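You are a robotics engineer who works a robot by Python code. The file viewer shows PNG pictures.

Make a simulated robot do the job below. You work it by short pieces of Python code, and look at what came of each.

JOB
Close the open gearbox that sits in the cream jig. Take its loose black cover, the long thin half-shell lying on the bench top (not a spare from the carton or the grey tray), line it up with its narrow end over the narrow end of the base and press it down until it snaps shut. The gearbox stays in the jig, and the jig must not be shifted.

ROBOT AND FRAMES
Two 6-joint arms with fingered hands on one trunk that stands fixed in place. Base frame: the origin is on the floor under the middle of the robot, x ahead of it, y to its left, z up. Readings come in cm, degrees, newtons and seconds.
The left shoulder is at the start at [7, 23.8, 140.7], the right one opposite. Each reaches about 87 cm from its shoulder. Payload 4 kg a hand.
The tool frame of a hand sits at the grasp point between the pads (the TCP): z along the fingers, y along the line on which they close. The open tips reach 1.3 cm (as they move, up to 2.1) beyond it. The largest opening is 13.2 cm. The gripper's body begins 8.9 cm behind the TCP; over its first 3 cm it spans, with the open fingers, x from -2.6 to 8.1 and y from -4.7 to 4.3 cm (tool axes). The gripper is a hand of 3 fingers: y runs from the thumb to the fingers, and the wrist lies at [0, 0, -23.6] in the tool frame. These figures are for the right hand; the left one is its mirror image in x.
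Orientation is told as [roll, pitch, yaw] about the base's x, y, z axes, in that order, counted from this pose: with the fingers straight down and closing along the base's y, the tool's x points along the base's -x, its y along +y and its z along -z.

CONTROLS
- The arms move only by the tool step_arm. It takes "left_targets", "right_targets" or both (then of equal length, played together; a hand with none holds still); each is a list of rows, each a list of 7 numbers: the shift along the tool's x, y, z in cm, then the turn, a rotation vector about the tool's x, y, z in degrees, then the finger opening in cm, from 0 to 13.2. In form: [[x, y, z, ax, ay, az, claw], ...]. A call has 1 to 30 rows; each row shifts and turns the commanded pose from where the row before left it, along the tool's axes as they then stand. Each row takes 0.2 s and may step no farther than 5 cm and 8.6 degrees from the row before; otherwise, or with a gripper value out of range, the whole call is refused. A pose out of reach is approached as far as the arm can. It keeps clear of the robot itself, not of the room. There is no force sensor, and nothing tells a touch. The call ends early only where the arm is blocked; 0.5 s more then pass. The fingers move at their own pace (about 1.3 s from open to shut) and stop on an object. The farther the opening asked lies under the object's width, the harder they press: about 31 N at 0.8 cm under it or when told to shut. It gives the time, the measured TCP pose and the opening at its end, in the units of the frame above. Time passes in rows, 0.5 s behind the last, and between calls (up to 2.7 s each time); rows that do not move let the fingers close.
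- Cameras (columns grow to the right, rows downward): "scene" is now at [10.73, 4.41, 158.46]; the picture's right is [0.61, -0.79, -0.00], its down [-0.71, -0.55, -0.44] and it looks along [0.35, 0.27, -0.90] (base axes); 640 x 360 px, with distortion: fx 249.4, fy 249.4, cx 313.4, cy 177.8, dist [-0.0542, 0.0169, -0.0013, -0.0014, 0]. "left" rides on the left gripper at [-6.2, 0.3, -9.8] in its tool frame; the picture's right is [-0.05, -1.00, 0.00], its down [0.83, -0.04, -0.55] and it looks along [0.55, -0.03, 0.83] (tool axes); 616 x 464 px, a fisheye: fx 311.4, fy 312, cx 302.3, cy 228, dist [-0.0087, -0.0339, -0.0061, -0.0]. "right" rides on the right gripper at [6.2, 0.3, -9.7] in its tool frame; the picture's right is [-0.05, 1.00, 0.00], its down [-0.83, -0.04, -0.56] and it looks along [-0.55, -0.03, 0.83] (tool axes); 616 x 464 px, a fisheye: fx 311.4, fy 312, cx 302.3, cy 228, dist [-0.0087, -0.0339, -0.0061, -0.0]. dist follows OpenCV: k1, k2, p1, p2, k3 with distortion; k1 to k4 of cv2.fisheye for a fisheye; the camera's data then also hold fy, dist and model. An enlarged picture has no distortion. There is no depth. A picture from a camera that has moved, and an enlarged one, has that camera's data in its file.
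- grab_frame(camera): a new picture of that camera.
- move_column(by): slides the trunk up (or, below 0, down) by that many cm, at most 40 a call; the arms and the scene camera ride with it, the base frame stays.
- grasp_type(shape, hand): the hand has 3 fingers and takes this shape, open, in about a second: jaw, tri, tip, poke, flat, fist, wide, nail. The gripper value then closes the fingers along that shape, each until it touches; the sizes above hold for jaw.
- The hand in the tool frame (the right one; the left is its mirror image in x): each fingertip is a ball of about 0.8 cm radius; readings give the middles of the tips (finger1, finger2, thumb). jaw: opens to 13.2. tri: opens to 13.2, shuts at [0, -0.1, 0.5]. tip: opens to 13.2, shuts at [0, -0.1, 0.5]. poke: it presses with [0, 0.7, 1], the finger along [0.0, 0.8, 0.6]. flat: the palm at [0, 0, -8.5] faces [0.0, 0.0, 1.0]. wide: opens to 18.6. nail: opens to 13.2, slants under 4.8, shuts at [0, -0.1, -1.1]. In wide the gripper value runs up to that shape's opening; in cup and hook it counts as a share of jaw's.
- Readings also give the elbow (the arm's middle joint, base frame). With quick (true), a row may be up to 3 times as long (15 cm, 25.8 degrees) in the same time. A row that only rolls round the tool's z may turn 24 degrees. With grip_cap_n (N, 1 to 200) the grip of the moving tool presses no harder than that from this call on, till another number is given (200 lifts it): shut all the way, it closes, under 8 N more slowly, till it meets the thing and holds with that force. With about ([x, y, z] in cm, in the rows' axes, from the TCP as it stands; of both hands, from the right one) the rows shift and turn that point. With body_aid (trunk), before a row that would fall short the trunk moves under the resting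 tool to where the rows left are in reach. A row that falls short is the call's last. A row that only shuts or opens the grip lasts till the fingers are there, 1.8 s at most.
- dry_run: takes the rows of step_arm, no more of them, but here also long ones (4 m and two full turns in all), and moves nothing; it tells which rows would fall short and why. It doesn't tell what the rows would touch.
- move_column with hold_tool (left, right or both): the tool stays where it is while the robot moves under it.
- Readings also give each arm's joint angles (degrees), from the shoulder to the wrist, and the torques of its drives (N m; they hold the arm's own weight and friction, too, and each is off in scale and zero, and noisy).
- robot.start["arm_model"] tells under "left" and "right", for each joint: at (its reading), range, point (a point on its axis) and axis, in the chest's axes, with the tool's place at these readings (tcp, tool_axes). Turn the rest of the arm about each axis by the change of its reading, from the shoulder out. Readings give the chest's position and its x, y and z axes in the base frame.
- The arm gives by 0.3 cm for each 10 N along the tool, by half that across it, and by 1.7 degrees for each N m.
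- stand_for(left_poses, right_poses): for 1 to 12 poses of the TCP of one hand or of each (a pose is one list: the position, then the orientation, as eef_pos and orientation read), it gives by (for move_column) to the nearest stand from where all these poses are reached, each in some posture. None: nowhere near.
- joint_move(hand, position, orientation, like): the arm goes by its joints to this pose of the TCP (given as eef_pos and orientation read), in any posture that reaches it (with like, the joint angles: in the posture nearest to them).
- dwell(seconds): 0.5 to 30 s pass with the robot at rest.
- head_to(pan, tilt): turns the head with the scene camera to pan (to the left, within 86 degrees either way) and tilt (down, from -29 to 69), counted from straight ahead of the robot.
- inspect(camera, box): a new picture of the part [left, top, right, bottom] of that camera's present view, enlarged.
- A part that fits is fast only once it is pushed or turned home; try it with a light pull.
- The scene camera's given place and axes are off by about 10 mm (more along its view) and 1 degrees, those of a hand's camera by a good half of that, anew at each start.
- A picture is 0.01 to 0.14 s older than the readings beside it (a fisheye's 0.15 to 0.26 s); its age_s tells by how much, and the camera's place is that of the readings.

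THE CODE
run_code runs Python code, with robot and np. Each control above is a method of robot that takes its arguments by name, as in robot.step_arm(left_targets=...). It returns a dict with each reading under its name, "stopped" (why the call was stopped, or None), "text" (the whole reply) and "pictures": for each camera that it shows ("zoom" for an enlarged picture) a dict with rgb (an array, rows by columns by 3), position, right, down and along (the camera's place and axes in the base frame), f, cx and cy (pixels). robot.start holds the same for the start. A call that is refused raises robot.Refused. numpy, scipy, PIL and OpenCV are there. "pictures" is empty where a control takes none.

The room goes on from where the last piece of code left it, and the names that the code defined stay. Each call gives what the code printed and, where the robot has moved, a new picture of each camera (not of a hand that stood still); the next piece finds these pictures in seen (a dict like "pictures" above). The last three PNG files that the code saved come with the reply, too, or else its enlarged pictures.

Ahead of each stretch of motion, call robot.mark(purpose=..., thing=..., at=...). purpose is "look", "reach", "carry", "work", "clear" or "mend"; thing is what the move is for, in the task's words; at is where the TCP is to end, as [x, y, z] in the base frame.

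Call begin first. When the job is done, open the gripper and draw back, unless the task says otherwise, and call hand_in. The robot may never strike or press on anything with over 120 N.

Request:
begin()

```text
The code runs in /workdir/runs/start0.
time: 0.0
left_eef_pos: [33.39, 44.65, 96.92]
left_orientation: [-0.1, 0.1, 0.0]
left_opening: 13.21
left_shape: jaw
left_fingertips: [[-1.2, 7.39, 0.48], [1.22, 7.41, 0.56], [0.0, -7.45, 0.46]]
left_joint angles: [-30.2, 78.9, 0.0, 115.4, 66.7, -67.5, 117.1]
left_joint torques: [4.0, 9.47, -0.04, 1.97, -0.18, -0.14, -0.09]
left_elbow: [6.52, 55.24, 133.95]
right_eef_pos: [43.16, -23.67, 90.15]
right_orientation: [-0.1, 0.0, 0.0]
right_opening: 13.21
right_shape: jaw
right_fingertips: [[1.17, 7.42, 0.56], [-1.21, 7.43, 0.46], [-0.03, -7.46, 0.43]]
right_joint angles: [3.3, 0.0, 0.0, 101.3, 0.0, -104.6, -90.0]
right_joint torques: [8.15, -0.53, -0.38, 5.27, -0.02, -0.15, 0.03]
right_elbow: [11.65, -23.91, 108.92]
trunk travel left (down, up): [-85.2, 8.8]
chest position: [0.26, 0.2, 140.6]
chest axes: [[1.0, 0.0, -0.0016], [0.0, 1.0, -0.0011], [0.0016, 0.0011, 1.0]]
head pan, tilt: [37.7, 63.5]
at 0 s; pictures: scene, right, left
```

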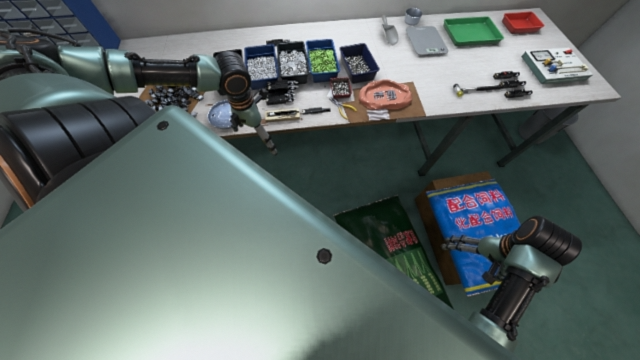

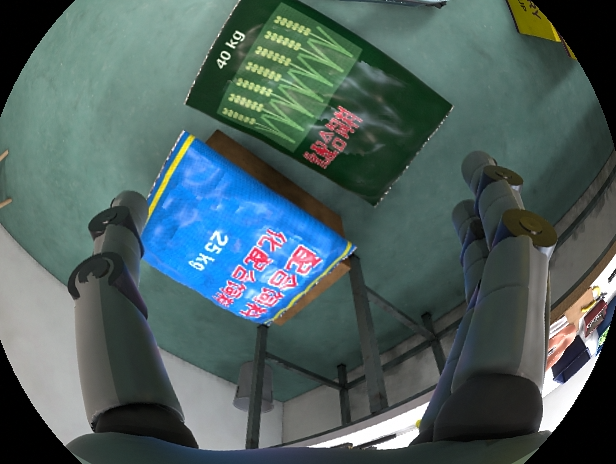

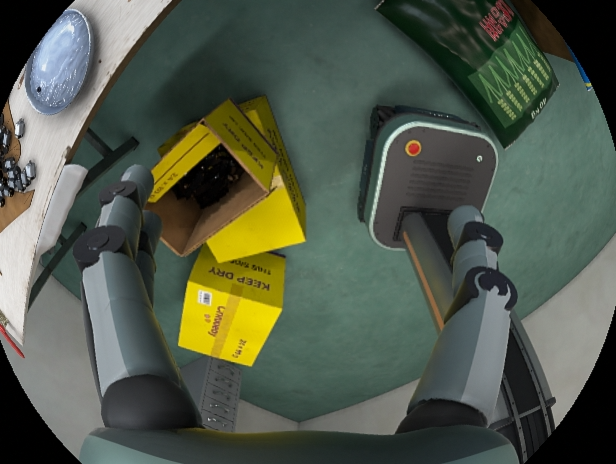

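```python
import numpy as np, json
from PIL import Image
s=robot.start
print(s.keys())
print(s['text'])
for k,v in s['pictures'].items():
    print(k,{a:b for a,b in v.items() if a!='rgb'})
r=robot.inspect(camera='scene',box=[200,30,420,150])
print({a:b for a,b in r['pictures']['zoom'].items() if a!='rgb'}, r['pictures']['zoom']['rgb'].shape)
r=robot.inspect(camera='scene',box=[420,0,640,130])
print(json.dumps(s['arm_model'])[:3000])
```

```text
dict_keys(['stopped', 'text', 'time', 'left_eef_pos', 'left_orientation', 'left_opening', 'left_shape', 'left_fingertips', 'left_joint angles', 'left_joint torques', 'left_elbow', 'right_eef_pos', 'right_orientation', 'right_opening', 'right_shape', 'right_fingertips', 'right_joint angles', 'right_joint torques', 'right_elbow', 'trunk travel left (down, up)', 'chest position', 'chest axes', 'head pan, tilt', 'pictures', 'arm_model'])
time: 0.0
left_eef_pos: [33.39, 44.65, 96.92]
left_orientation: [-0.1, 0.1, 0.0]
left_opening: 13.21
left_shape: jaw
left_fingertips: [[-1.2, 7.39, 0.48], [1.22, 7.41, 0.56], [0.0, -7.45, 0.46]]
left_joint angles: [-30.2, 78.9, 0.0, 115.4, 66.7, -67.5, 117.1]
left_joint torques: [4.0, 9.47, -0.04, 1.97, -0.18, -0.14, -0.09]
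left_elbow: [6.52, 55.24, 133.95]
right_eef_pos: [43.16, -23.67, 90.15]
right_orientation: [-0.1, 0.0, 0.0]
right_opening: 13.21
right_shape: jaw
right_fingertips: [[1.17, 7.42, 0.56], [-1.21, 7.43, 0.46], [-0.03, -7.46, 0.43]]
right_joint angles: [3.3, 0.0, 0.0, 101.3, 0.0, -104.6, -90.0]
right_joint torques: [8.15, -0.53, -0.38, 5.27, -0.02, -0.15, 0.03]
right_elbow: [11.65, -23.91, 108.92]
trunk travel left (down, up): [-85.2, 8.8]
chest position: [0.26, 0.2, 140.6]
chest axes: [[1.0, 0.0, -0.0016], [0.0, 1.0, -0.0011], [0.0016, 0.0011, 1.0]]
head pan, tilt: [37.7, 63.5]
scene {'position': array([ 10.73,   4.41, 158.46]), 'right': array([ 6.117e-01, -7.911e-01, -1.000e-04]), 'down': array([-0.7086, -0.5478, -0.4448]), 'along': array([ 0.3518,  0.2721, -0.8956]), 'f': 249.4, 'cx': 313.4, 'cy': 177.8, 'fy': 249.4, 'dist': array([-0.0542,  0.0169, -0.0013, -0.0014,  0.    ]), 'model': 'radial', 'age_s': 0.074}
right {'position': array([ 36.91, -23.3 ,  99.9 ]), 'right': array([ 0.0515,  0.9986, -0.002 ]), 'down': array([ 0.8315, -0.0417,  0.554 ]), 'along': array([ 0.5531, -0.0302, -0.8325]), 'f': 311.4, 'cx': 302.3, 'cy': 228.0, 'fy': 312.0, 'dist': array([-0.0087, -0.0339, -0.0061, -0.    ]), 'model': 'fisheye', 'age_s': 0.2}
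left {'position': array([ 39.88,  44.97, 106.65]), 'right': array([ 0.0516, -0.9987,  0.0018]), 'down': array([-0.8299, -0.0419,  0.5562]), 'along': array([-0.5555, -0.0302, -0.831 ]), 'f': 311.4, 'cx': 302.3, 'cy': 228.0, 'fy': 312.0, 'dist': array([-0.0087, -0.0339, -0.0061, -0.    ]), 'model': 'fisheye', 'age_s': 0.159}
{'position': array([ 10.73,   4.41, 158.46]), 'right': array([ 6.117e-01, -7.911e-01, -1.000e-04]), 'down': array([-0.7086, -0.5478, -0.4448]), 'along': array([ 0.3518,  0.2721, -0.8956]), 'f': 708.1, 'cx': 328.9, 'cy': 433.5, 'age_s': 0.074} (358, 640, 3)
{"left": {"at": [-30.17, 78.92, 0.0, 115.4, 66.68, -67.47, 117.1], "range": [[-66.0, 170.0], [-23.0, 147.0], [0.0, 0.0], [2.0, 144.0], [-164.0, 164.0], [-115.0, 115.0], [-172.0, 172.0]], "point": [[6.78, 16.64, 0.07], [6.78, 23.62, 0.08], [5.85, 33.06, -1.51], [6.28, 55.08, -6.72], [15.44, 53.49, -11.66], [33.09, 44.47, -19.85], [33.1, 44.47, -25.35]], "axis": [[0.0, -1.0, -0.0011], [0.8653, 0.0005, -0.5012], [0.0, 0.0, 0.0], [-0.4919, -0.1913, -0.8494], [-0.823, 0.4205, 0.3819], [-0.4557, -0.8901, -0.0018], [-0.0021, -0.001, 1.0]], "slides": [false, false, false, false, false, false, false], "tcp": [33.14, 44.49, -43.49], "tool_axes": [[-1.0, 0.0001, -0.0021], [0.0001, 1.0, 0.001], [0.0021, 0.001, -1.0]]}, "right": {"at": [3.28, 0.01, 0.0, 101.35, 0.01, -104.59, -89.99], "range": [[-66.0, 170.0], [-23.0, 147.0], [0.0, 0.0], [2.0, 144.0], [-164.0, 164.0], [-115.0, 115.0], [-172.0, 172.0]], "point": [[6.78, -16.94, 0.04], [6.78, -23.92, 0.03], [7.34, -23.91, -9.57], [11.65, -23.89, -31.79], [22.17, -23.89, -32.12], [42.92, -23.9, -26.68], [42.93, -23.89, -32.18]], "axis": [[0.0, -1.0, -0.0011], [-0.9983, 0.0001, -0.0587], [0.0, 0.0, 0.0], [0.0, -1.0, -0.0008], [0.9672, -0.0002, 0.254], [0.0, -1.0, -0.001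], [0.0021, 0.001, -1.0]], "slides": [false, false, false, false, false, false, false], "tcp": [42.97, -23.87, -50.31], "tool_axes": [[-1.0, 0.0001, -0.0021], [0.0001, 1.0, 0.001], [0.0021, 0.001, -1.0]]}}
at 0 s; pictures: 002_zoom.png, 003_zoom.png
```

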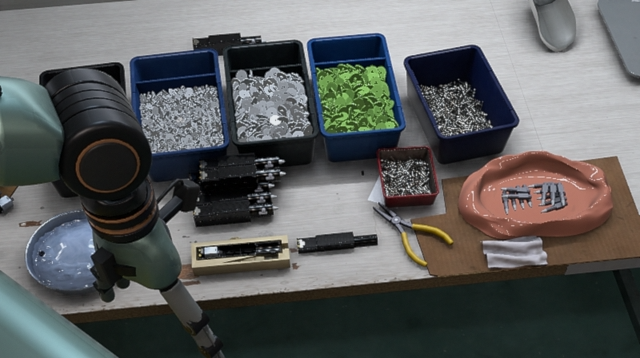

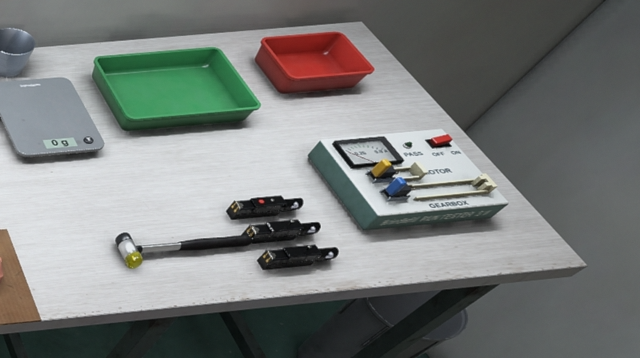

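```python
def show(d): print({a:(np.round(b,4).tolist() if isinstance(b,np.ndarray) else b) for a,b in d.items() if a!='rgb'}, d['rgb'].shape)
r=robot.inspect(camera='scene',box=[258,90,338,135]); z1=r['pictures']['zoom']; show(z1)
r=robot.inspect(camera='scene',box=[260,102,306,128]); z2=r['pictures']['zoom']; show(z2)
r=robot.inspect(camera='scene',box=[292,98,338,124]); z3=r['pictures']['zoom']; show(z3)
```

```text
{'position': [10.73, 4.41, 158.46], 'right': [0.6117, -0.7911, -0.0001], 'down': [-0.7086, -0.5478, -0.4448], 'along': [0.3518, 0.2721, -0.8956], 'f': 1963.2, 'cx': 441.7, 'cy': 695.7, 'age_s': 0.074} (358, 640, 3)
{'position': [10.73, 4.41, 158.46], 'right': [0.6117, -0.7911, -0.0001], 'down': [-0.7086, -0.5478, -0.4448], 'along': [0.3518, 0.2721, -0.8956], 'f': 3389.2, 'cx': 734.9, 'cy': 1035.4, 'age_s': 0.074} (358, 640, 3)
{'position': [10.73, 4.41, 158.46], 'right': [0.6117, -0.7911, -0.0001], 'down': [-0.7086, -0.5478, -0.4448], 'along': [0.3518, 0.2721, -0.8956], 'f': 3400.3, 'cx': 297.7, 'cy': 1092.7, 'age_s': 0.074} (358, 640, 3)
at 0 s; pictures: 004_zoom.png, 005_zoom.png, 006_zoom.png
```

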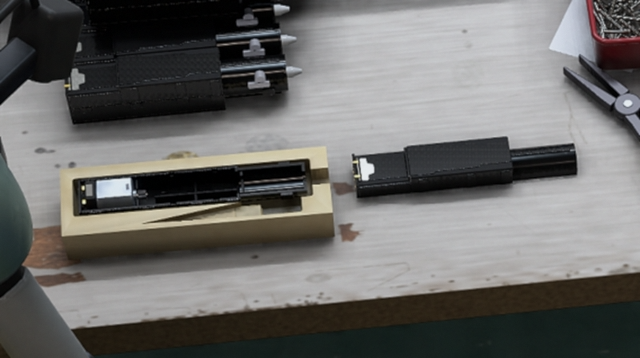

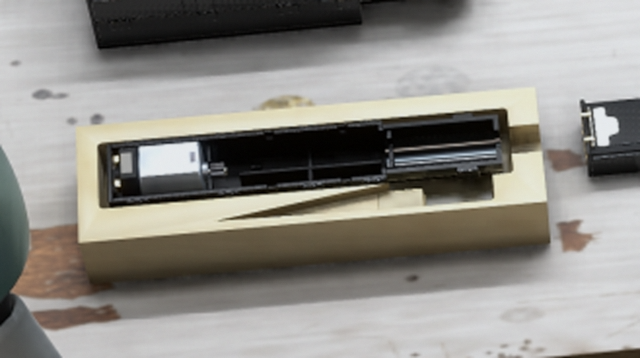

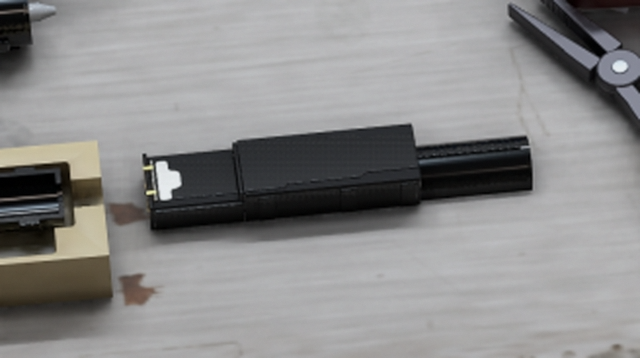

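```python
import cv2
from scipy.spatial.transform import Rotation as Rot
def ray(p,uv):
    uv=np.array(uv,float).reshape(-1,1,2)
    K=np.array([[p['f'],0,p['cx']],[0,p.get('fy',p['f']),p['cy']],[0,0,1.]])
    if p.get('model')=='fisheye':
        # own inversion
        xy=(uv.reshape(-1,2)-[p['cx'],p['cy']])/[K[0,0],K[1,1]]
        td=np.linalg.norm(xy,axis=1); th=td.copy(); k=p['dist']
        for _ in range(30):
            f=th*(1+k[0]*th**2+k[1]*th**4+k[2]*th**6+k[3]*th**8)-td
            df=1+3*k[0]*th**2+5*k[1]*th**4+7*k[2]*th**6+9*k[3]*th**8
            th-=f/df
        d=np.c_[xy/td[:,None]*np.sin(th)[:,None],np.cos(th)]
    else:
        if 'dist' in p: xy=cv2.undistortPoints(uv,K,np.array(p['dist'],float)).reshape(-1,2)
        else: xy=(uv.reshape(-1,2)-[p['cx'],p['cy']])/p['f']
        d=np.c_[xy,np.ones(len(xy))]
    R=np.array([p['right'],p['down'],p['along']],float)
    w=d@R
    w/=np.linalg.norm(w,axis=1)[:,None]
    return w[0] if len(w)==1 else w
def proj(p,P):
    P=np.array(P,float).reshape(-1,3)
    R=np.array([p['right'],p['down'],p['along']],float)
    c=(P-np.array(p['position']))@R.T
    fy=p.get('fy',p['f'])
    if p.get('model')=='fisheye':
        r=np.linalg.norm(c[:,:2],axis=1); th=np.arctan2(r,c[:,2]); k=p['dist']
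        td=th*(1+k[0]*th**2+k[1]*th**4+k[2]*th**6+k[3]*th**8)
        xy=c[:,:2]/r[:,None]*td[:,None]
    else:
        xy=c[:,:2]/c[:,2:]
        if 'dist' in p:
            k1,k2,p1,p2,k3=p['dist']; x,y=xy.T; r2=x*x+y*y; q=1+k1*r2+k2*r2**2+k3*r2**3
            xy=np.c_[x*q+2*p1*x*y+p2*(r2+2*x*x), y*q+p1*(r2+2*y*y)+2*p2*x*y]
    o=xy*[p['f'],fy]+[p['cx'],p['cy']]
    return o[0] if len(o)==1 else o
def onz(p,uv,z):
    d=np.atleast_2d(ray(p,uv)); o=np.array(p['position'],float)
    P=o+d*((z-o[2])/d[:,2])[:,None]
    return P[0] if len(P)==1 else P
def tri(obs):
    A=np.zeros((3,3)); b=np.zeros(3)
    for p,uv in obs:
        d=ray(p,uv); M=np.eye(3)-np.outer(d,d); A+=M; b+=M@np.array(p['position'])
    X=np.linalg.solve(A,b)
    res=[float(np.linalg.norm((np.eye(3)-np.outer(ray(p,uv),ray(p,uv)))@(X-np.array(p['position'])))) for p,uv in obs]
    return X,np.round(res,2)
S0=s['pictures']
r=robot.inspect(camera='left',box=[0,0,180,135]); zl=r['pictures']['zoom']; show(zl)
r=robot.inspect(camera='scene',box=[180,85,270,140]); zs=r['pictures']['zoom']; show(zs)
r=robot.inspect(camera='right',box=[496,260,616,400]); zr=r['pictures']['zoom']; show(zr)
```

```text
{'position': [39.88, 44.97, 106.65], 'right': [0.0516, -0.9987, 0.0018], 'down': [-0.8299, -0.0419, 0.5562], 'along': [-0.5555, -0.0302, -0.831], 'f': 338.9, 'cx': 726.5, 'cy': 726.5, 'age_s': 0.159} (616, 616, 3)
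{'position': [10.73, 4.41, 158.46], 'right': [0.6117, -0.7911, -0.0001], 'down': [-0.7086, -0.5478, -0.4448], 'along': [0.3518, 0.2721, -0.8956], 'f': 1583.7, 'cx': 888.6, 'cy': 598.9, 'age_s': 0.074} (358, 640, 3)
{'position': [36.91, -23.3, 99.9], 'right': [0.0515, 0.9986, -0.002], 'down': [0.8315, -0.0417, 0.554], 'along': [0.5531, -0.0302, -0.8325], 'f': 304.3, 'cx': -36.8, 'cy': -36.8, 'age_s': 0.2} (616, 616, 3)
at 0 s; pictures: 007_zoom.png, 008_zoom.png, 009_zoom.png
```

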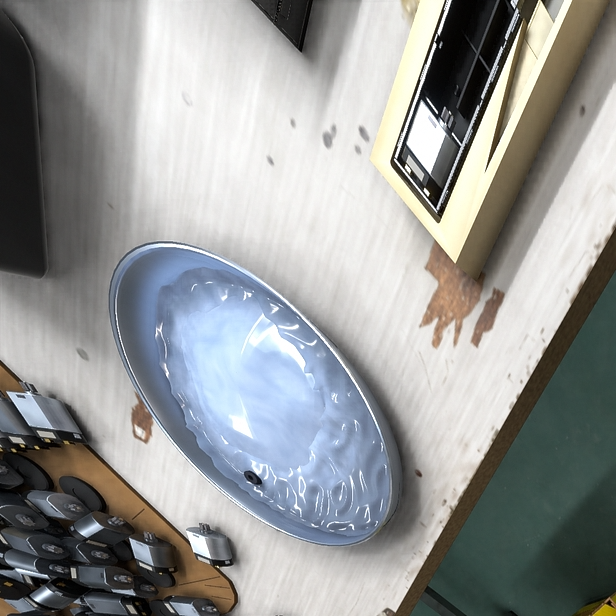

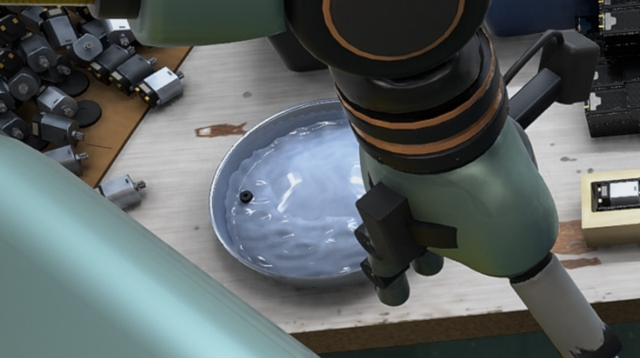

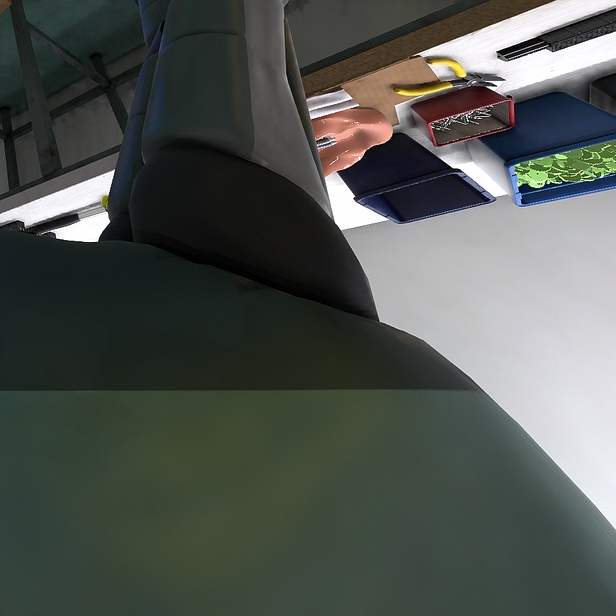

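```python
for n,o in dict(jigFL=[(zl,(370,160)),(z2,(77,127))],jigNL=[(zl,(456,264)),(z2,(79,243))],jigNLb=[(zl,(476,281)),(z2,(91,283))],
  spot=[(zl,(328,140)),(z2,(41,94))],fish=[(zl,(141,420)),(zs,(220,130))],gear=[(zl,(253,478)),(zs,(246,196))],
  covertip=[(zr,(498,52)),(z3,(531,160))]).items():
    print(n,*tri(o))
r=robot.inspect(camera='left',box=[60,0,200,60]); zl2=r['pictures']['zoom']; show(zl2)
```

```text
jigFL [46.69614763 53.80137802 91.89059463] [0.43 0.43]
jigNL [47.22148908 55.60979641 85.59392569] [0.36 0.36]
jigNLb [47.71653378 56.28663837 82.89205914] [0.39 0.39]
spot [44.79673312 51.9154089  96.13662285] [0.21 0.21]
fish [42.83842937 86.38582925 75.76991448] [0.97 0.97]
gear [39.69674548 79.31130486 77.2309767 ] [0.88 0.88]
covertip [73.41244657 44.67947896 73.74611225] [1.41 1.41]
{'position': [39.88, 44.97, 106.65], 'right': [0.0516, -0.9987, 0.0018], 'down': [-0.8299, -0.0419, 0.5562], 'along': [-0.5555, -0.0302, -0.831], 'f': 350.1, 'cx': 750.6, 'cy': 750.6, 'age_s': 0.159} (616, 616, 3)
at 0 s; pictures: 010_zoom.png
```

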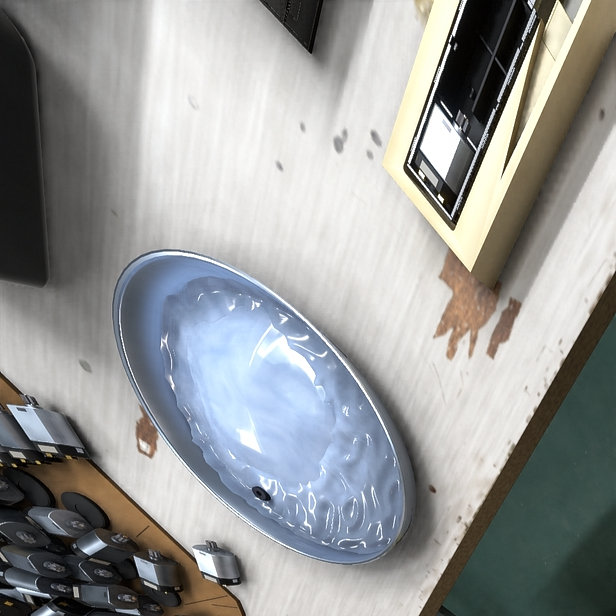

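```python
for z in (74,75,76):
    print('z',z)
    print(' jig top',[np.round(onz(z2,uv,z+3),1).tolist() for uv in [(77,127),(79,243),(546,203),(535,87)]])
    print(' jig top L',[np.round(onz(zl,uv,z+3),1).tolist() for uv in [(370,160),(456,264)]])
    print(' jig bottom',[np.round(onz(z2,uv,z),1).tolist() for uv in [(91,283),(549,243)]],np.round(onz(zl,(476,281),z),1))
    print(' cover bottom',[np.round(onz(z3,uv,z),1).tolist() for uv in [(152,229),(420,204),(533,190)]])
    print(' cover top',[np.round(onz(z3,uv,z+1.5),1).tolist() for uv in [(146,157),(236,143),(411,125),(416,171),(240,191),(528,137)]])
    print(' edge',[np.round(onz(S0['scene'],uv,z),1).tolist() for uv in [(240,135),(330,124),(425,116),(620,97)]])
```

```text
z 74
 jig top [[55.1, 64.5, 77.0], [51.8, 61.3, 77.0], [61.7, 51.1, 77.0], [65.0, 54.3, 77.0]]
 jig top L [[53.0, 63.3, 77.0], [49.9, 60.3, 77.0]]
 jig bottom [[52.4, 62.1, 74.0], [62.4, 51.7, 74.0]] [50.3 60.9 74. ]
 cover bottom [[65.3, 52.5, 74.0], [71.3, 46.3, 74.0], [74.0, 43.8, 74.0]]
 cover top [[66.5, 53.6, 75.5], [68.7, 51.7, 75.5], [72.6, 47.7, 75.5], [71.2, 46.5, 75.5], [67.2, 50.4, 75.5], [74.5, 44.5, 75.5]]
 edge [[41.0, 66.3, 74.0], [68.4, 40.1, 74.0], [97.7, 9.8, 74.0], [167.0, -59.5, 74.0]]
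z 75
 jig top [[54.6, 63.7, 78.0], [51.3, 60.6, 78.0], [61.0, 50.5, 78.0], [64.4, 53.7, 78.0]]
 jig top L [[52.5, 62.7, 78.0], [49.5, 59.8, 78.0]]
 jig bottom [[51.9, 61.4, 75.0], [61.8, 51.2, 75.0]] [49.9 60.4 75. ]
 cover bottom [[64.6, 51.9, 75.0], [70.6, 45.8, 75.0], [73.2, 43.4, 75.0]]
 cover top [[65.8, 53.0, 76.5], [68.0, 51.1, 76.5], [71.9, 47.2, 76.5], [70.5, 46.0, 76.5], [66.5, 49.8, 76.5], [73.7, 44.0, 76.5]]
 edge [[40.6, 65.6, 75.0], [67.7, 39.7, 75.0], [96.7, 9.8, 75.0], [165.2, -58.8, 75.0]]
z 76
 jig top [[54.0, 63.0, 79.0], [50.8, 59.9, 79.0], [60.4, 50.0, 79.0], [63.7, 53.1, 79.0]]
 jig top L [[52.1, 62.1, 79.0], [49.2, 59.3, 79.0]]
 jig bottom [[51.4, 60.7, 76.0], [61.1, 50.6, 76.0]] [49.6 59.9 76. ]
 cover bottom [[64.0, 51.3, 76.0], [69.9, 45.3, 76.0], [72.5, 42.9, 76.0]]
 cover top [[65.1, 52.4, 77.5], [67.3, 50.5, 77.5], [71.1, 46.7, 77.5], [69.8, 45.5, 77.5], [65.8, 49.3, 77.5], [73.0, 43.5, 77.5]]
 edge [[40.2, 64.9, 76.0], [67.0, 39.2, 76.0], [95.7, 9.7, 76.0], [163.3, -58.0, 76.0]]
at 0 s; pictures: none, as the robot has not moved
```

```python
R0=np.diag([-1.,1,-1])
def o2R(o): return Rot.from_euler('xyz',o,degrees=True).as_matrix()@R0
def R2o(R): return Rot.from_matrix(R@R0.T).as_euler('xyz',degrees=True)
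AM=s['arm_model']['left']
print(np.round(o2R(s['left_orientation']),4), AM['tool_axes'])
def fk(q,full=False):
    T=np.eye(4); pts=[]
    for i in range(7):
        a=np.array(AM['axis'][i]); p=np.array(AM['point'][i])
        pts.append((T@np.r_[p,1])[:3])
        if np.linalg.norm(a)<.5: continue
        Ri=Rot.from_rotvec(a/np.linalg.norm(a)*np.radians(q[i]-AM['at'][i])).as_matrix()
        Ti=np.eye(4); Ti[:3,:3]=Ri; Ti[:3,3]=p-Ri@p
        T=T@Ti
    P=(T@np.r_[AM['tcp'],1])[:3]; R=T[:3,:3]@np.array(AM['tool_axes']).T
    return (P,R,pts) if full else (P,R)
for yaw in (-45,135):
  for tilt in (0,5,10,15,20):
    pass
def pose(yaw,tu=0,tn=0,ang=-45.5):
    # hand down with given yaw, then leaned about bench axis u (tu: wrist toward -n) and about n (tn: wrist toward -u)
    u=np.array([np.cos(np.radians(ang)),np.sin(np.radians(ang)),0]); n=np.cross([0,0,1],u)
    return Rot.from_rotvec(u*np.radians(tu)).as_matrix()@Rot.from_rotvec(-n*np.radians(tn)).as_matrix()@o2R([0,0,yaw])
for yaw in (-45.5,134.5):
  for tu,tn in [(0,0),(5,0),(8,0),(12,0),(15,0),(20,0),(0,20),(0,30),(8,10)]:
    R=pose(yaw,tu,tn)
    P=np.array([67.5,48,76.3])
    W=P-23.6*R[:,2]
    r=robot.stand_for(left_poses=[list(P)+list(R2o(R))])
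    print(yaw,tu,tn,np.round(W,1),round(np.hypot(W[0]-7,W[1]-23.8),1),r['text'][:120].replace('\n',' '))
```

```text
[[-1.     -0.     -0.0017]
 [-0.      1.     -0.0017]
 [ 0.0017 -0.0017 -1.    ]] [[-1.0, 0.0001, -0.0021], [0.0001, 1.0, 0.001], [0.0021, 0.001, -1.0]]
-45.5 0 0 [67.5 48.  99.9] 65.2 by: None
-45.5 5 0 [66.  46.6 99.8] 63.3 by: None
-45.5 8 0 [65.2 45.7 99.7] 62.1 by: None
-45.5 12 0 [64.  44.6 99.4] 60.7 by: -40.0
-45.5 15 0 [63.1 43.7 99.1] 59.6 by: -40.0
-45.5 20 0 [61.7 42.3 98.5] 57.8 by: -40.0
-45.5 0 20 [61.8 53.8 98.5] 62.5 by: None
-45.5 0 30 [59.2 56.4 96.7] 61.6 by: None
-45.5 8 10 [62.3 48.7 99.3] 60.6 by: -40.0
134.5 0 0 [67.5 48.  99.9] 65.2 by: None
134.5 5 0 [66.  46.6 99.8] 63.3 by: None
134.5 8 0 [65.2 45.7 99.7] 62.1 by: None
134.5 12 0 [64.  44.6 99.4] 60.7 by: -40.0
134.5 15 0 [63.1 43.7 99.1] 59.6 by: -40.0
134.5 20 0 [61.7 42.3 98.5] 57.8 by: -40.0
134.5 0 20 [61.8 53.8 98.5] 62.5 by: None
134.5 0 30 [59.2 56.4 96.7] 61.6 by: None
134.5 8 10 [62.3 48.7 99.3] 60.6 by: -40.0
at 0 s; pictures: scene
```

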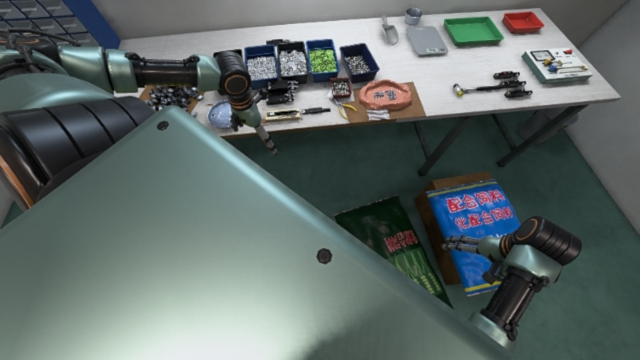

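```python
from scipy.optimize import least_squares
lo=np.array([r[0] for r in AM['range']]); hi=np.array([r[1] for r in AM['range']])
idx=[0,1,3,4,5,6]
def ik(P,R,chest,q0,bounded=True):
    def f(x):
        q=np.zeros(7); q[idx]=x
        p,r=fk(q)
        return np.r_[p+chest-P, 20*Rot.from_matrix(r@R.T).as_rotvec()]
    x0=np.clip(np.array(q0)[idx],lo[idx]+.1,hi[idx]-.1)
    o=least_squares(f,x0,bounds=(lo[idx],hi[idx]) if bounded else (-np.inf,np.inf))
    q=np.zeros(7); q[idx]=o.x
    return q,float(np.linalg.norm(o.fun))
ch0=np.array(s['chest position'])
q=np.array(s['left_joint angles'])
P0=np.array(s['left_eef_pos']); Rs=o2R(s['left_orientation'])
for dz in range(0,-45,-5):
    q,e=ik(P0,Rs,ch0+[0,0,dz],q,False); print(dz,np.round(q),round(e,2),np.round(fk(q,True)[2][3]+ch0+[0,0,dz],1))
for nm,P,R in [('overjig',[56.5,56.5,88],pose(-45.5,0)),('overcover',[67.5,48,84],pose(-45.5,10)),('cover',[67.5,48,77],pose(-45.5,10)),('jig',[56.5,56.5,80],pose(-45.5,10)),('jigv',[56.5,56.5,80],pose(-45.5,0))]:
    q,e=ik(np.array(P),R,ch0+[0,0,-40],q,False); print(nm,np.round(q),round(e,2),np.round(fk(q,True)[2][3]+ch0+[0,0,-40],1))
print('sack',tri([(S0['scene'],(426,191)),(S0['right'],(356,250))]),tri([(S0['scene'],(468,296)),(S0['right'],(186,131))]))
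print('green',tri([(S0['scene'],(397,196)),(S0['right'],(376,205))]),tri([(S0['scene'],(335,215)),(S0['right'],(453,105))]))
print('text',tri([(S0['scene'],(462,222)),(S0['right'],(280,245))]))
```

```text
0 [-29.  77.   0. 115.  66. -69. 116.] 0.0 [  6.1  55.  132.9]
-5 [-29.  90.   0. 118.  76. -68. 121.] 1.4 [  9.7  55.9 134.3]
-10 [-20.  90.   0. 119.  81. -79. 121.] 2.67 [  9.9  55.9 129.7]
-15 [-10.  90.   0. 121.  86. -89. 121.] 3.43 [ 10.   55.9 125.2]
-20 [ -1.  90.   0. 121.  91. -97. 121.] 3.72 [ 10.   55.9 120.7]
-25 [   9.   90.    0.  121.   96. -105.  121.] 3.51 [ 10.   55.9 116.2]
-30 [  19.   90.    0.  120.  100. -112.  121.] 2.78 [  9.9  55.9 111.7]
-35 [  28.   90.    0.  118.  105. -118.  121.] 1.52 [  9.7  55.9 107.1]
-40 [  30.  101.    0.  115.  113. -113.  117.] 0.0 [  6.6  55.3 107.4]
overjig [  73.   37.    0.   49.   12. -125.   16.] 0.0 [32.5 42.9 96. ]
overcover [  75.   22.    0.   41.    2. -108.   25.] 0.0 [36.6 35.6 95.8]
cover [  67.   22.    0.   43.    4. -102.   26.] 0.0 [35.5 35.8 91.7]
jig [  50.   41.    0.   71.   25. -116.   27.] 0.0 [27.5 44.9 87.5]
jigv [  61.   38.    0.   54.   20. -119.   20.] 0.0 [30.5 43.6 90.9]
sack (array([ 91.00794904, -11.52851245,  32.34085568]), array([0.99, 0.99])) (array([ 48.38748857, -43.08699497,  52.81943029]), array([0.23, 0.23]))
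green (array([90.35430859, -1.13964266,  9.63954096]), array([1.35, 1.35])) (array([54.69550279, 22.38485083, 11.56277306]), array([1.68, 1.68]))
text (array([ 79.38296738, -31.11668269,  44.18959514]), array([1.06, 1.06]))
at 0 s; pictures: none, as the robot has not moved
```

```python
for dz in (-26,-30,-33,-36):
  for tu in (5,8,11):
    out=[]
    q=np.array([60,25,0,40,0,-100,25.])
    for nm,P in [('cover',[67.5,48,76.8]),('lift',[66,49,82]),('over',[56.5,56.5,82]),('jig',[56.5,56.5,79.5])]:
        q,e=ik(np.array(P),pose(-45.5,tu),ch0+[0,0,dz],[60,25,0,40,0,-100,25.],False)
        out.append(f"{nm}: el {q[3]:.0f} wr {q[5]:.0f} e {e:.1f}")
    print(dz,tu,' | '.join(out))
from scipy.spatial.transform import Slerp
def rows_between(Pa,Ra,ga,path,n,ease=True):
    # path: list of (P,R,g) waypoints; returns rows for a smooth pass through them
    Ps=np.array([Pa]+[p[0] for p in path],float); Rs_=Rot.from_matrix([Ra]+[p[1] for p in path]); gs=np.array([ga]+[p[2] for p in path],float)
    seg=np.linalg.norm(np.diff(Ps,axis=0),axis=1)+0.3*np.degrees((Rs_[:-1].inv()*Rs_[1:]).magnitude())*0.3+1e-6
    t=np.r_[0,np.cumsum(seg)]; t/=t[-1]
    from scipy.interpolate import PchipInterpolator
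    fP=PchipInterpolator(t,Ps); sl=Slerp(t,Rs_)
    x=np.arange(1,n+1)/n
    if ease: x=0.35*x+0.65*(3*x**2-2*x**3)
    x=np.clip(x,0,1)
    rows=[];P=np.array(Pa,float);R=Ra
    for xi in x:
        Pn=fP(xi);Rn=sl(xi).as_matrix()
        rows.append([float(v) for v in np.r_[R.T@(Pn-P),np.degrees(Rot.from_matrix(R.T@Rn).as_rotvec()),np.interp(xi,t,gs)]])
        P,R=Pn,Rn
    return rows
CMD=dict(P=P0.copy(),R=Rs.copy(),g=13.2)
tgt=(np.array([66.,48.5,108.]),pose(-45.5,8),7.0)
rows=rows_between(CMD['P'],CMD['R'],13.2,[tgt],14)
print(np.round(rows,2))
print(robot.dry_run(left_targets=rows)['text'])
```

```text
-26 5 cover: el 11 wr -77 e 0.6 | lift: el 31 wr -93 e 0.0 | over: el 60 wr -103 e 0.0 | jig: el 58 wr -100 e 0.0
-26 8 cover: el 18 wr -78 e 0.0 | lift: el 40 wr -94 e 0.0 | over: el 65 wr -102 e 0.0 | jig: el 63 wr -99 e 0.0
-26 11 cover: el 33 wr -83 e 0.0 | lift: el 47 wr -94 e 0.0 | over: el 69 wr -100 e 0.0 | jig: el 68 wr -97 e 0.0
-30 5 cover: el 11 wr -81 e 0.1 | lift: el 35 wr -98 e 0.0 | over: el 62 wr -108 e 0.0 | jig: el 61 wr -105 e 0.0
-30 8 cover: el 30 wr -88 e 0.0 | lift: el 43 wr -99 e 0.0 | over: el 67 wr -107 e 0.0 | jig: el 66 wr -104 e 0.0
-30 11 cover: el 39 wr -90 e 0.0 | lift: el 50 wr -100 e 0.0 | over: el 71 wr -106 e 0.0 | jig: el 70 wr -102 e 0.0
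-33 5 cover: el 20 wr -89 e 0.0 | lift: el 37 wr -102 e 0.0 | over: el 63 wr -112 e 0.0 | jig: el 63 wr -109 e 0.0
-33 8 cover: el 34 wr -93 e 0.0 | lift: el 45 wr -103 e 0.0 | over: el 68 wr -111 e 0.0 | jig: el 67 wr -108 e 0.0
-33 11 cover: el 42 wr -94 e 0.0 | lift: el 51 wr -103 e 0.0 | over: el 72 wr -109 e 0.0 | jig: el 72 wr -106 e 0.0
-36 5 cover: el 25 wr -94 e 0.0 | lift: el 37 wr -105 e 0.0 | over: el 63 wr -115 e 0.0 | jig: el 63 wr -113 e 0.0
-36 8 cover: el 37 wr -97 e 0.0 | lift: el 45 wr -106 e 0.0 | over: el 68 wr -114 e 0.0 | jig: el 68 wr -111 e 0.0
-36 11 cover: el 44 wr -98 e 0.0 | lift: el 51 wr -106 e 0.0 | over: el 72 wr -113 e 0.0 | jig: el 72 wr -110 e 0.0
[[-1.12  0.13 -0.38 -0.27 -0.11  1.57 12.99]
 [-1.67  0.25 -0.57 -0.4  -0.17  2.34 12.67]
 [-2.12  0.41 -0.72 -0.51 -0.21  2.99 12.26]
 [-2.47  0.61 -0.83 -0.59 -0.25  3.5  11.78]
 [-2.7   0.86 -0.9  -0.66 -0.28  3.89 11.25]
 [-2.81  1.12 -0.93 -0.7  -0.3   4.15 10.68]
 [-2.81  1.37 -0.93 -0.73 -0.3   4.28 10.1 ]
 [-2.71  1.59 -0.9  -0.73 -0.3   4.28  9.52]
 [-2.51  1.74 -0.84 -0.7  -0.3   4.15  8.95]
 [-2.23  1.81 -0.75 -0.66 -0.28  3.89  8.42]
 [-1.89  1.77 -0.65 -0.59 -0.25  3.5   7.94]
 [-1.52  1.61 -0.53 -0.51 -0.21  2.99  7.53]
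 [-1.13  1.33 -0.4  -0.4  -0.17  2.34  7.21]
 [-0.72  0.92 -0.26 -0.27 -0.11  1.57  7.  ]]
every row is in reach
left fingertips at the last pose, as now bent (base frame): [[72.0, 52.8, 108.7], [70.3, 54.5, 108.7], [60.7, 43.3, 106.7]]
at 0 s; pictures: scene
```

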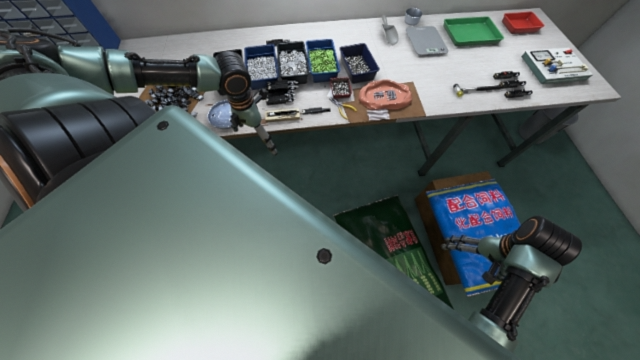

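```python
LOG=[]
def brief(r):
    print('stopped',r['stopped'],'t',r['time'],'pos',r['left_eef_pos'],'ori',r['left_orientation'],'open',r['left_opening'])
    print(' tips',r['left_fingertips'],'\n q',r['left_joint angles'],'tau',r['left_joint torques'],'chest',r['chest position'])
    print(' cmd',np.round(CMD['P'],2),np.round(R2o(CMD['R']),2))
def go(path,n,ease=True,**kw):
    rows=rows_between(CMD['P'],CMD['R'],CMD['g'],path,n,ease)
    r=robot.step_arm(left_targets=rows,**kw)
    CMD['P'],CMD['R'],CMD['g']=np.array(path[-1][0],float),path[-1][1],path[-1][2]
    LOG.append(r); brief(r); return r
robot.mark(purpose='reach',thing='loose black cover',at=[66.,48.5,108.])
r1=go([(np.array([66.,48.5,108.]),pose(-45.5,8),5.5)],14)
print(r1['text'])
```

```text
stopped None t 3.3 pos [66.12, 48.53, 108.08] ori [8.0, 0.1, -45.5] open 4.48
 tips [[-1.14, 3.13, 0.46], [1.22, 3.14, 0.4], [-0.01, -2.67, 0.27]] 
 q [57.7, 23.1, 0.0, 43.4, 8.6, -95.7, 26.9] tau [17.18, 3.78, 0.12, 5.91, -0.14, -0.07, -0.07] chest [0.52, -0.02, 140.64]
 cmd [ 66.   48.5 108. ] [  8.    0.  -45.5]
time: 3.3
left_eef_pos: [66.12, 48.53, 108.08]
left_orientation: [8.0, 0.1, -45.5]
left_opening: 4.48
left_shape: jaw
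left_fingertips: [[-1.14, 3.13, 0.46], [1.22, 3.14, 0.4], [-0.01, -2.67, 0.27]]
left_joint angles: [57.7, 23.1, 0.0, 43.4, 8.6, -95.7, 26.9]
left_joint torques: [17.18, 3.78, 0.12, 5.91, -0.14, -0.07, -0.07]
left_elbow: [33.52, 36.23, 127.32]
right_eef_pos: [43.21, -23.69, 90.15]
right_orientation: [-0.1, 0.0, 0.0]
right_opening: 13.21
right_shape: jaw
right_fingertips: [[1.17, 7.42, 0.56], [-1.21, 7.43, 0.46], [-0.03, -7.46, 0.43]]
right_joint angles: [3.1, -0.1, 0.0, 101.7, -0.2, -104.8, -90.0]
right_joint torques: [7.56, -0.11, 0.15, 5.57, 0.01, -0.2, 0.04]
right_elbow: [11.93, -23.69, 108.7]
left joints allow a turn about the tool's z of: [190.0, -140.0]
trunk travel left (down, up): [-85.2, 8.8]
chest position: [0.52, -0.02, 140.64]
chest axes: [[1.0, 0.0, -0.0031], [0.0, 1.0, -0.0004], [0.0031, 0.0004, 1.0]]
head pan, tilt: [37.7, 63.5]
at 3 s; pictures: scene, left
```

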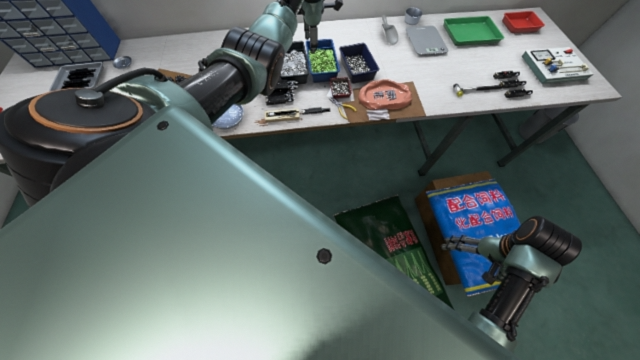

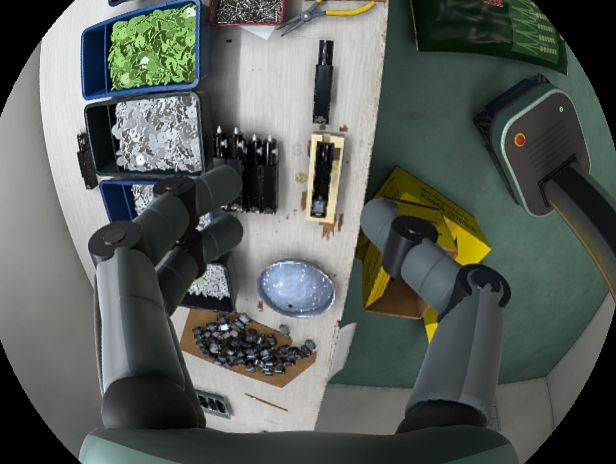

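```python
A_L=seen['left']; A_S=seen['scene']; show(A_L); show(A_S)
a1=robot.inspect(camera='left',box=[274,30,374,130])['pictures']['zoom']; show(a1)
a2=robot.inspect(camera='left',box=[272,125,376,229])['pictures']['zoom']; show(a2)
a3=robot.inspect(camera='scene',box=[245,90,345,140])['pictures']['zoom']; show(a3)
```

```text
{'position': [69.87, 43.21, 117.68], 'right': [-0.6688, -0.73, -0.1411], 'down': [-0.6683, 0.5071, 0.5444], 'along': [-0.3259, 0.4584, -0.8269], 'f': 311.4, 'cx': 302.3, 'cy': 228.0, 'fy': 312.0, 'dist': [-0.0087, -0.0339, -0.0061, -0.0], 'model': 'fisheye', 'age_s': 0.178} (464, 616, 3)
{'position': [10.94, 4.33, 158.44], 'right': [0.6116, -0.7911, -0.0013], 'down': [-0.7092, -0.5475, -0.4441], 'along': [0.3506, 0.2726, -0.896], 'f': 249.4, 'cx': 313.4, 'cy': 177.8, 'fy': 249.4, 'dist': [-0.0542, 0.0169, -0.0013, -0.0014, 0.0], 'model': 'radial', 'age_s': 0.093} (360, 640, 3)
{'position': [69.86, 43.23, 117.66], 'right': [-0.6682, -0.7304, -0.1415], 'down': [-0.669, 0.5067, 0.5439], 'along': [-0.3256, 0.4581, -0.8271], 'f': 1401.2, 'cx': 188.5, 'cy': 1072.2, 'age_s': 0.178} (616, 616, 3)
{'position': [69.86, 43.23, 117.66], 'right': [-0.6682, -0.7304, -0.1415], 'down': [-0.669, 0.5067, 0.5439], 'along': [-0.3256, 0.4581, -0.8271], 'f': 1743.1, 'cx': 177.4, 'cy': 610.4, 'age_s': 0.178} (616, 616, 3)
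{'position': [10.89, 4.37, 158.45], 'right': [0.6116, -0.7911, -0.0009], 'down': [-0.709, -0.5477, -0.4442], 'along': [0.3509, 0.2724, -0.8959], 'f': 1584.0, 'cx': 437.5, 'cy': 580.1, 'age_s': 0.093} (358, 640, 3)
at 3 s; pictures: 034_zoom.png, 035_zoom.png, 036_zoom.png
```

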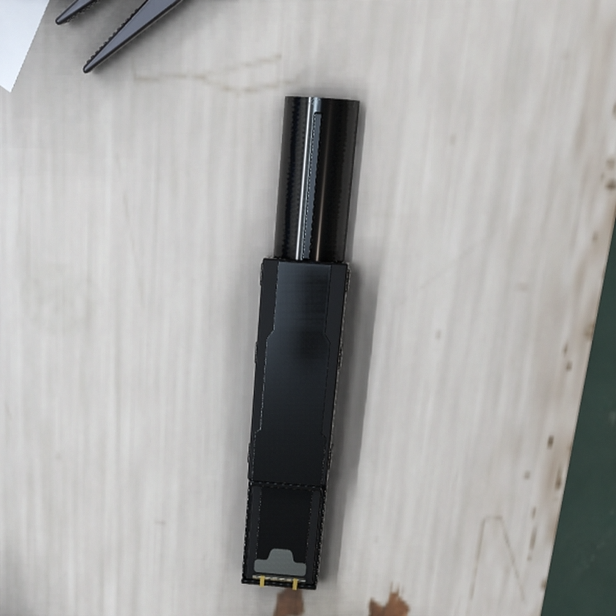

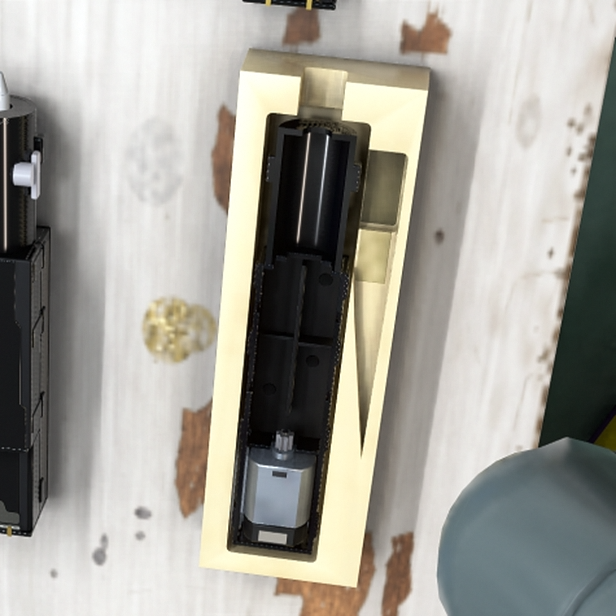

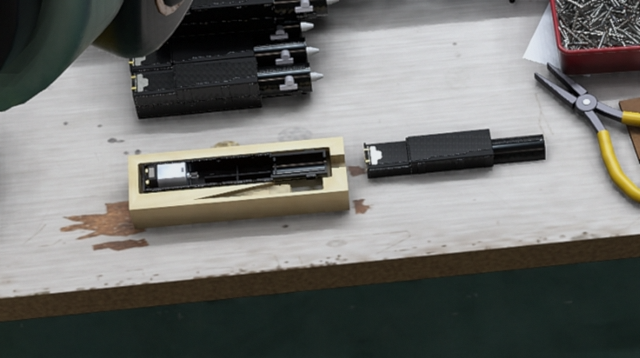

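```python
F={'jigFL':[(zl,(370,160)),(a2,(200,566)),(z2,(77,127))],
 'jigNL':[(zl,(456,264)),(a2,(358,586)),(z2,(79,243))],
 'spot':[(zl,(364,134)),(a2,(143,513)),(z2,(76,97))],
 'spot2':[(zl,(270,160)),(a2,(54,573)),(z2,(15,63))],
 'spot3':[(zl,(358,149)),(a2,(140,535)),(z2,(70,110))],
 'pocketFL':[(zl,(390,159)),(a2,(226,550)),(z2,(99,143))],
 'pocketNL':[(zl,(439,224)),(a2,(316,561)),(z2,(100,208))],
 'motordot':[(zl,(434,107)),(a2,(279,474)),(z2,(191,156))],
}
for n,o in F.items():
    a,b=tri(o[:2]); c,d=tri(o[1:]); print(n,'LL',np.round(a,2),b,'LS',np.round(c,2),d)
for n,o in {'jigNR':[(a2,(428,90)),(z2,(546,203))],'jigFR':[(a2,(240,71)),(z2,(535,87))],'pin1':[(a1,(262,581)),(z3,(149,169))],'pin2':[(a1,(295,582)),(z3,(151,194))],'stain':[(a2,(439,236)),(z2,(412,279))]}.items():
    a,b=tri(o); print(n,np.round(a,2),b)
```

```text
jigFL LL [53.89 64.94 74.97] [0.32 0.32] LS [54.77 63.98 77.62] [0.04 0.04]
jigNL LL [50.57 61.75 74.96] [0.33 0.33] LS [51.59 61.03 77.42] [0.02 0.02]
spot LL [55.58 66.07 73.01] [0.33 0.33] LS [56.36 65.28 76.27] [0.49 0.49]
spot2 LL [54.97 71.65 71.67] [0.64 0.64] LS [56.49 68.57 75.79] [0.11 0.11]
spot3 LL [55.08 66.66 73.01] [0.33 0.33] LS [55.96 65.57 76.11] [0.17 0.17]
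pocketFL LL [53.9  63.83 75.15] [0.38 0.38] LS [54.72 63.05 77.61] [0.02 0.02]
pocketNL LL [51.97 62.14 74.99] [0.33 0.33] LS [52.93 61.39 77.5 ] [0.02 0.02]
motordot LL [55.15 60.55 76.  ] [0.47 0.47] LS [55.79 60.16 78.1 ] [0.01 0.01]
jigNR [61.19 50.98 77.68] [0.26 0.26]
jigFR [64.31 53.9  78.02] [0.24 0.24]
pin1 [65.   52.53 77.13] [0.29 0.29]
pin2 [64.34 51.9  77.  ] [0.26 0.26]
stain [57.67 53.47 75.65] [0.2 0.2]
at 3 s; pictures: none, as the robot has not moved
```

```python
robot.mark(purpose='reach',thing='loose black cover',at=[66.,48.5,87.])
r2=robot.move_column(by=-21); CMD['P']=CMD['P']+[0,0,-21]; brief(r2); LOG.append(r2)
```

```text
stopped None t 6.5 pos [66.06, 48.51, 87.13] ori [8.2, 0.1, -45.4] open 5.55
 tips [[-1.24, 3.52, 0.56], [1.16, 3.44, 0.46], [-0.02, -3.68, 0.44]] 
 q [57.9, 23.1, 0.0, 43.0, 8.6, -95.3, 26.9] tau [16.61, 3.38, 0.11, 5.35, -0.14, 0.04, -0.07] chest [0.3, 0.08, 119.73]
 cmd [66.  48.5 87. ] [  8.    0.  -45.5]
at 6 s; pictures: scene, right, left
```

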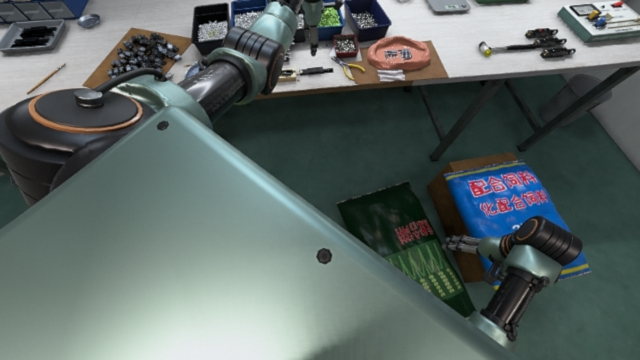

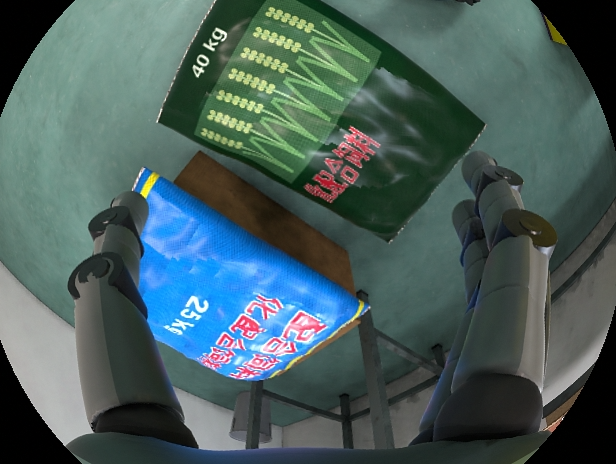

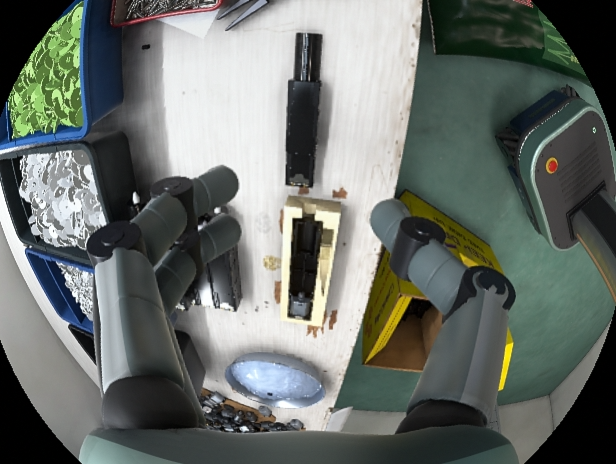

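```python
B_L=seen['left']; B_S=seen['scene']; show(B_L); show(B_S)
b1=robot.inspect(camera='left',box=[220,26,390,196])['pictures']['zoom']; show(b1)
b2=robot.inspect(camera='left',box=[235,185,390,340])['pictures']['zoom']; show(b2)
b3=robot.inspect(camera='scene',box=[262,42,362,98])['pictures']['zoom']; show(b3)
```

```text
{'position': [69.76, 43.27, 96.79], 'right': [-0.6672, -0.7313, -0.1415], 'down': [-0.6698, 0.5059, 0.5435], 'along': [-0.3259, 0.4575, -0.8273], 'f': 311.4, 'cx': 302.3, 'cy': 228.0, 'fy': 312.0, 'dist': [-0.0087, -0.0339, -0.0061, -0.0], 'model': 'fisheye', 'age_s': 0.168} (464, 616, 3)
{'position': [10.86, 4.33, 137.54], 'right': [0.6117, -0.7911, -0.0011], 'down': [-0.7091, -0.5476, -0.4442], 'along': [0.3508, 0.2725, -0.8959], 'f': 249.4, 'cx': 313.4, 'cy': 177.8, 'fy': 249.4, 'dist': [-0.0542, 0.0169, -0.0013, -0.0014, 0.0], 'model': 'radial', 'age_s': 0.083} (360, 640, 3)
{'position': [69.76, 43.27, 96.79], 'right': [-0.6672, -0.7313, -0.1415], 'down': [-0.6698, 0.5059, 0.5435], 'along': [-0.3259, 0.4575, -0.8273], 'f': 886.1, 'cx': 297.7, 'cy': 706.9, 'age_s': 0.168} (616, 616, 3)
{'position': [69.76, 43.27, 96.79], 'right': [-0.6672, -0.7313, -0.1415], 'down': [-0.6698, 0.5059, 0.5435], 'along': [-0.3259, 0.4575, -0.8273], 'f': 1151.9, 'cx': 265.3, 'cy': 166.5, 'age_s': 0.168} (616, 616, 3)
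{'position': [10.86, 4.33, 137.54], 'right': [0.6117, -0.7911, -0.0011], 'down': [-0.7091, -0.5476, -0.4442], 'along': [0.3508, 0.2725, -0.8959], 'f': 1548.3, 'cx': 327.9, 'cy': 855.9, 'age_s': 0.083} (358, 640, 3)
at 6 s; pictures: 039_zoom.png, 040_zoom.png, 041_zoom.png
```

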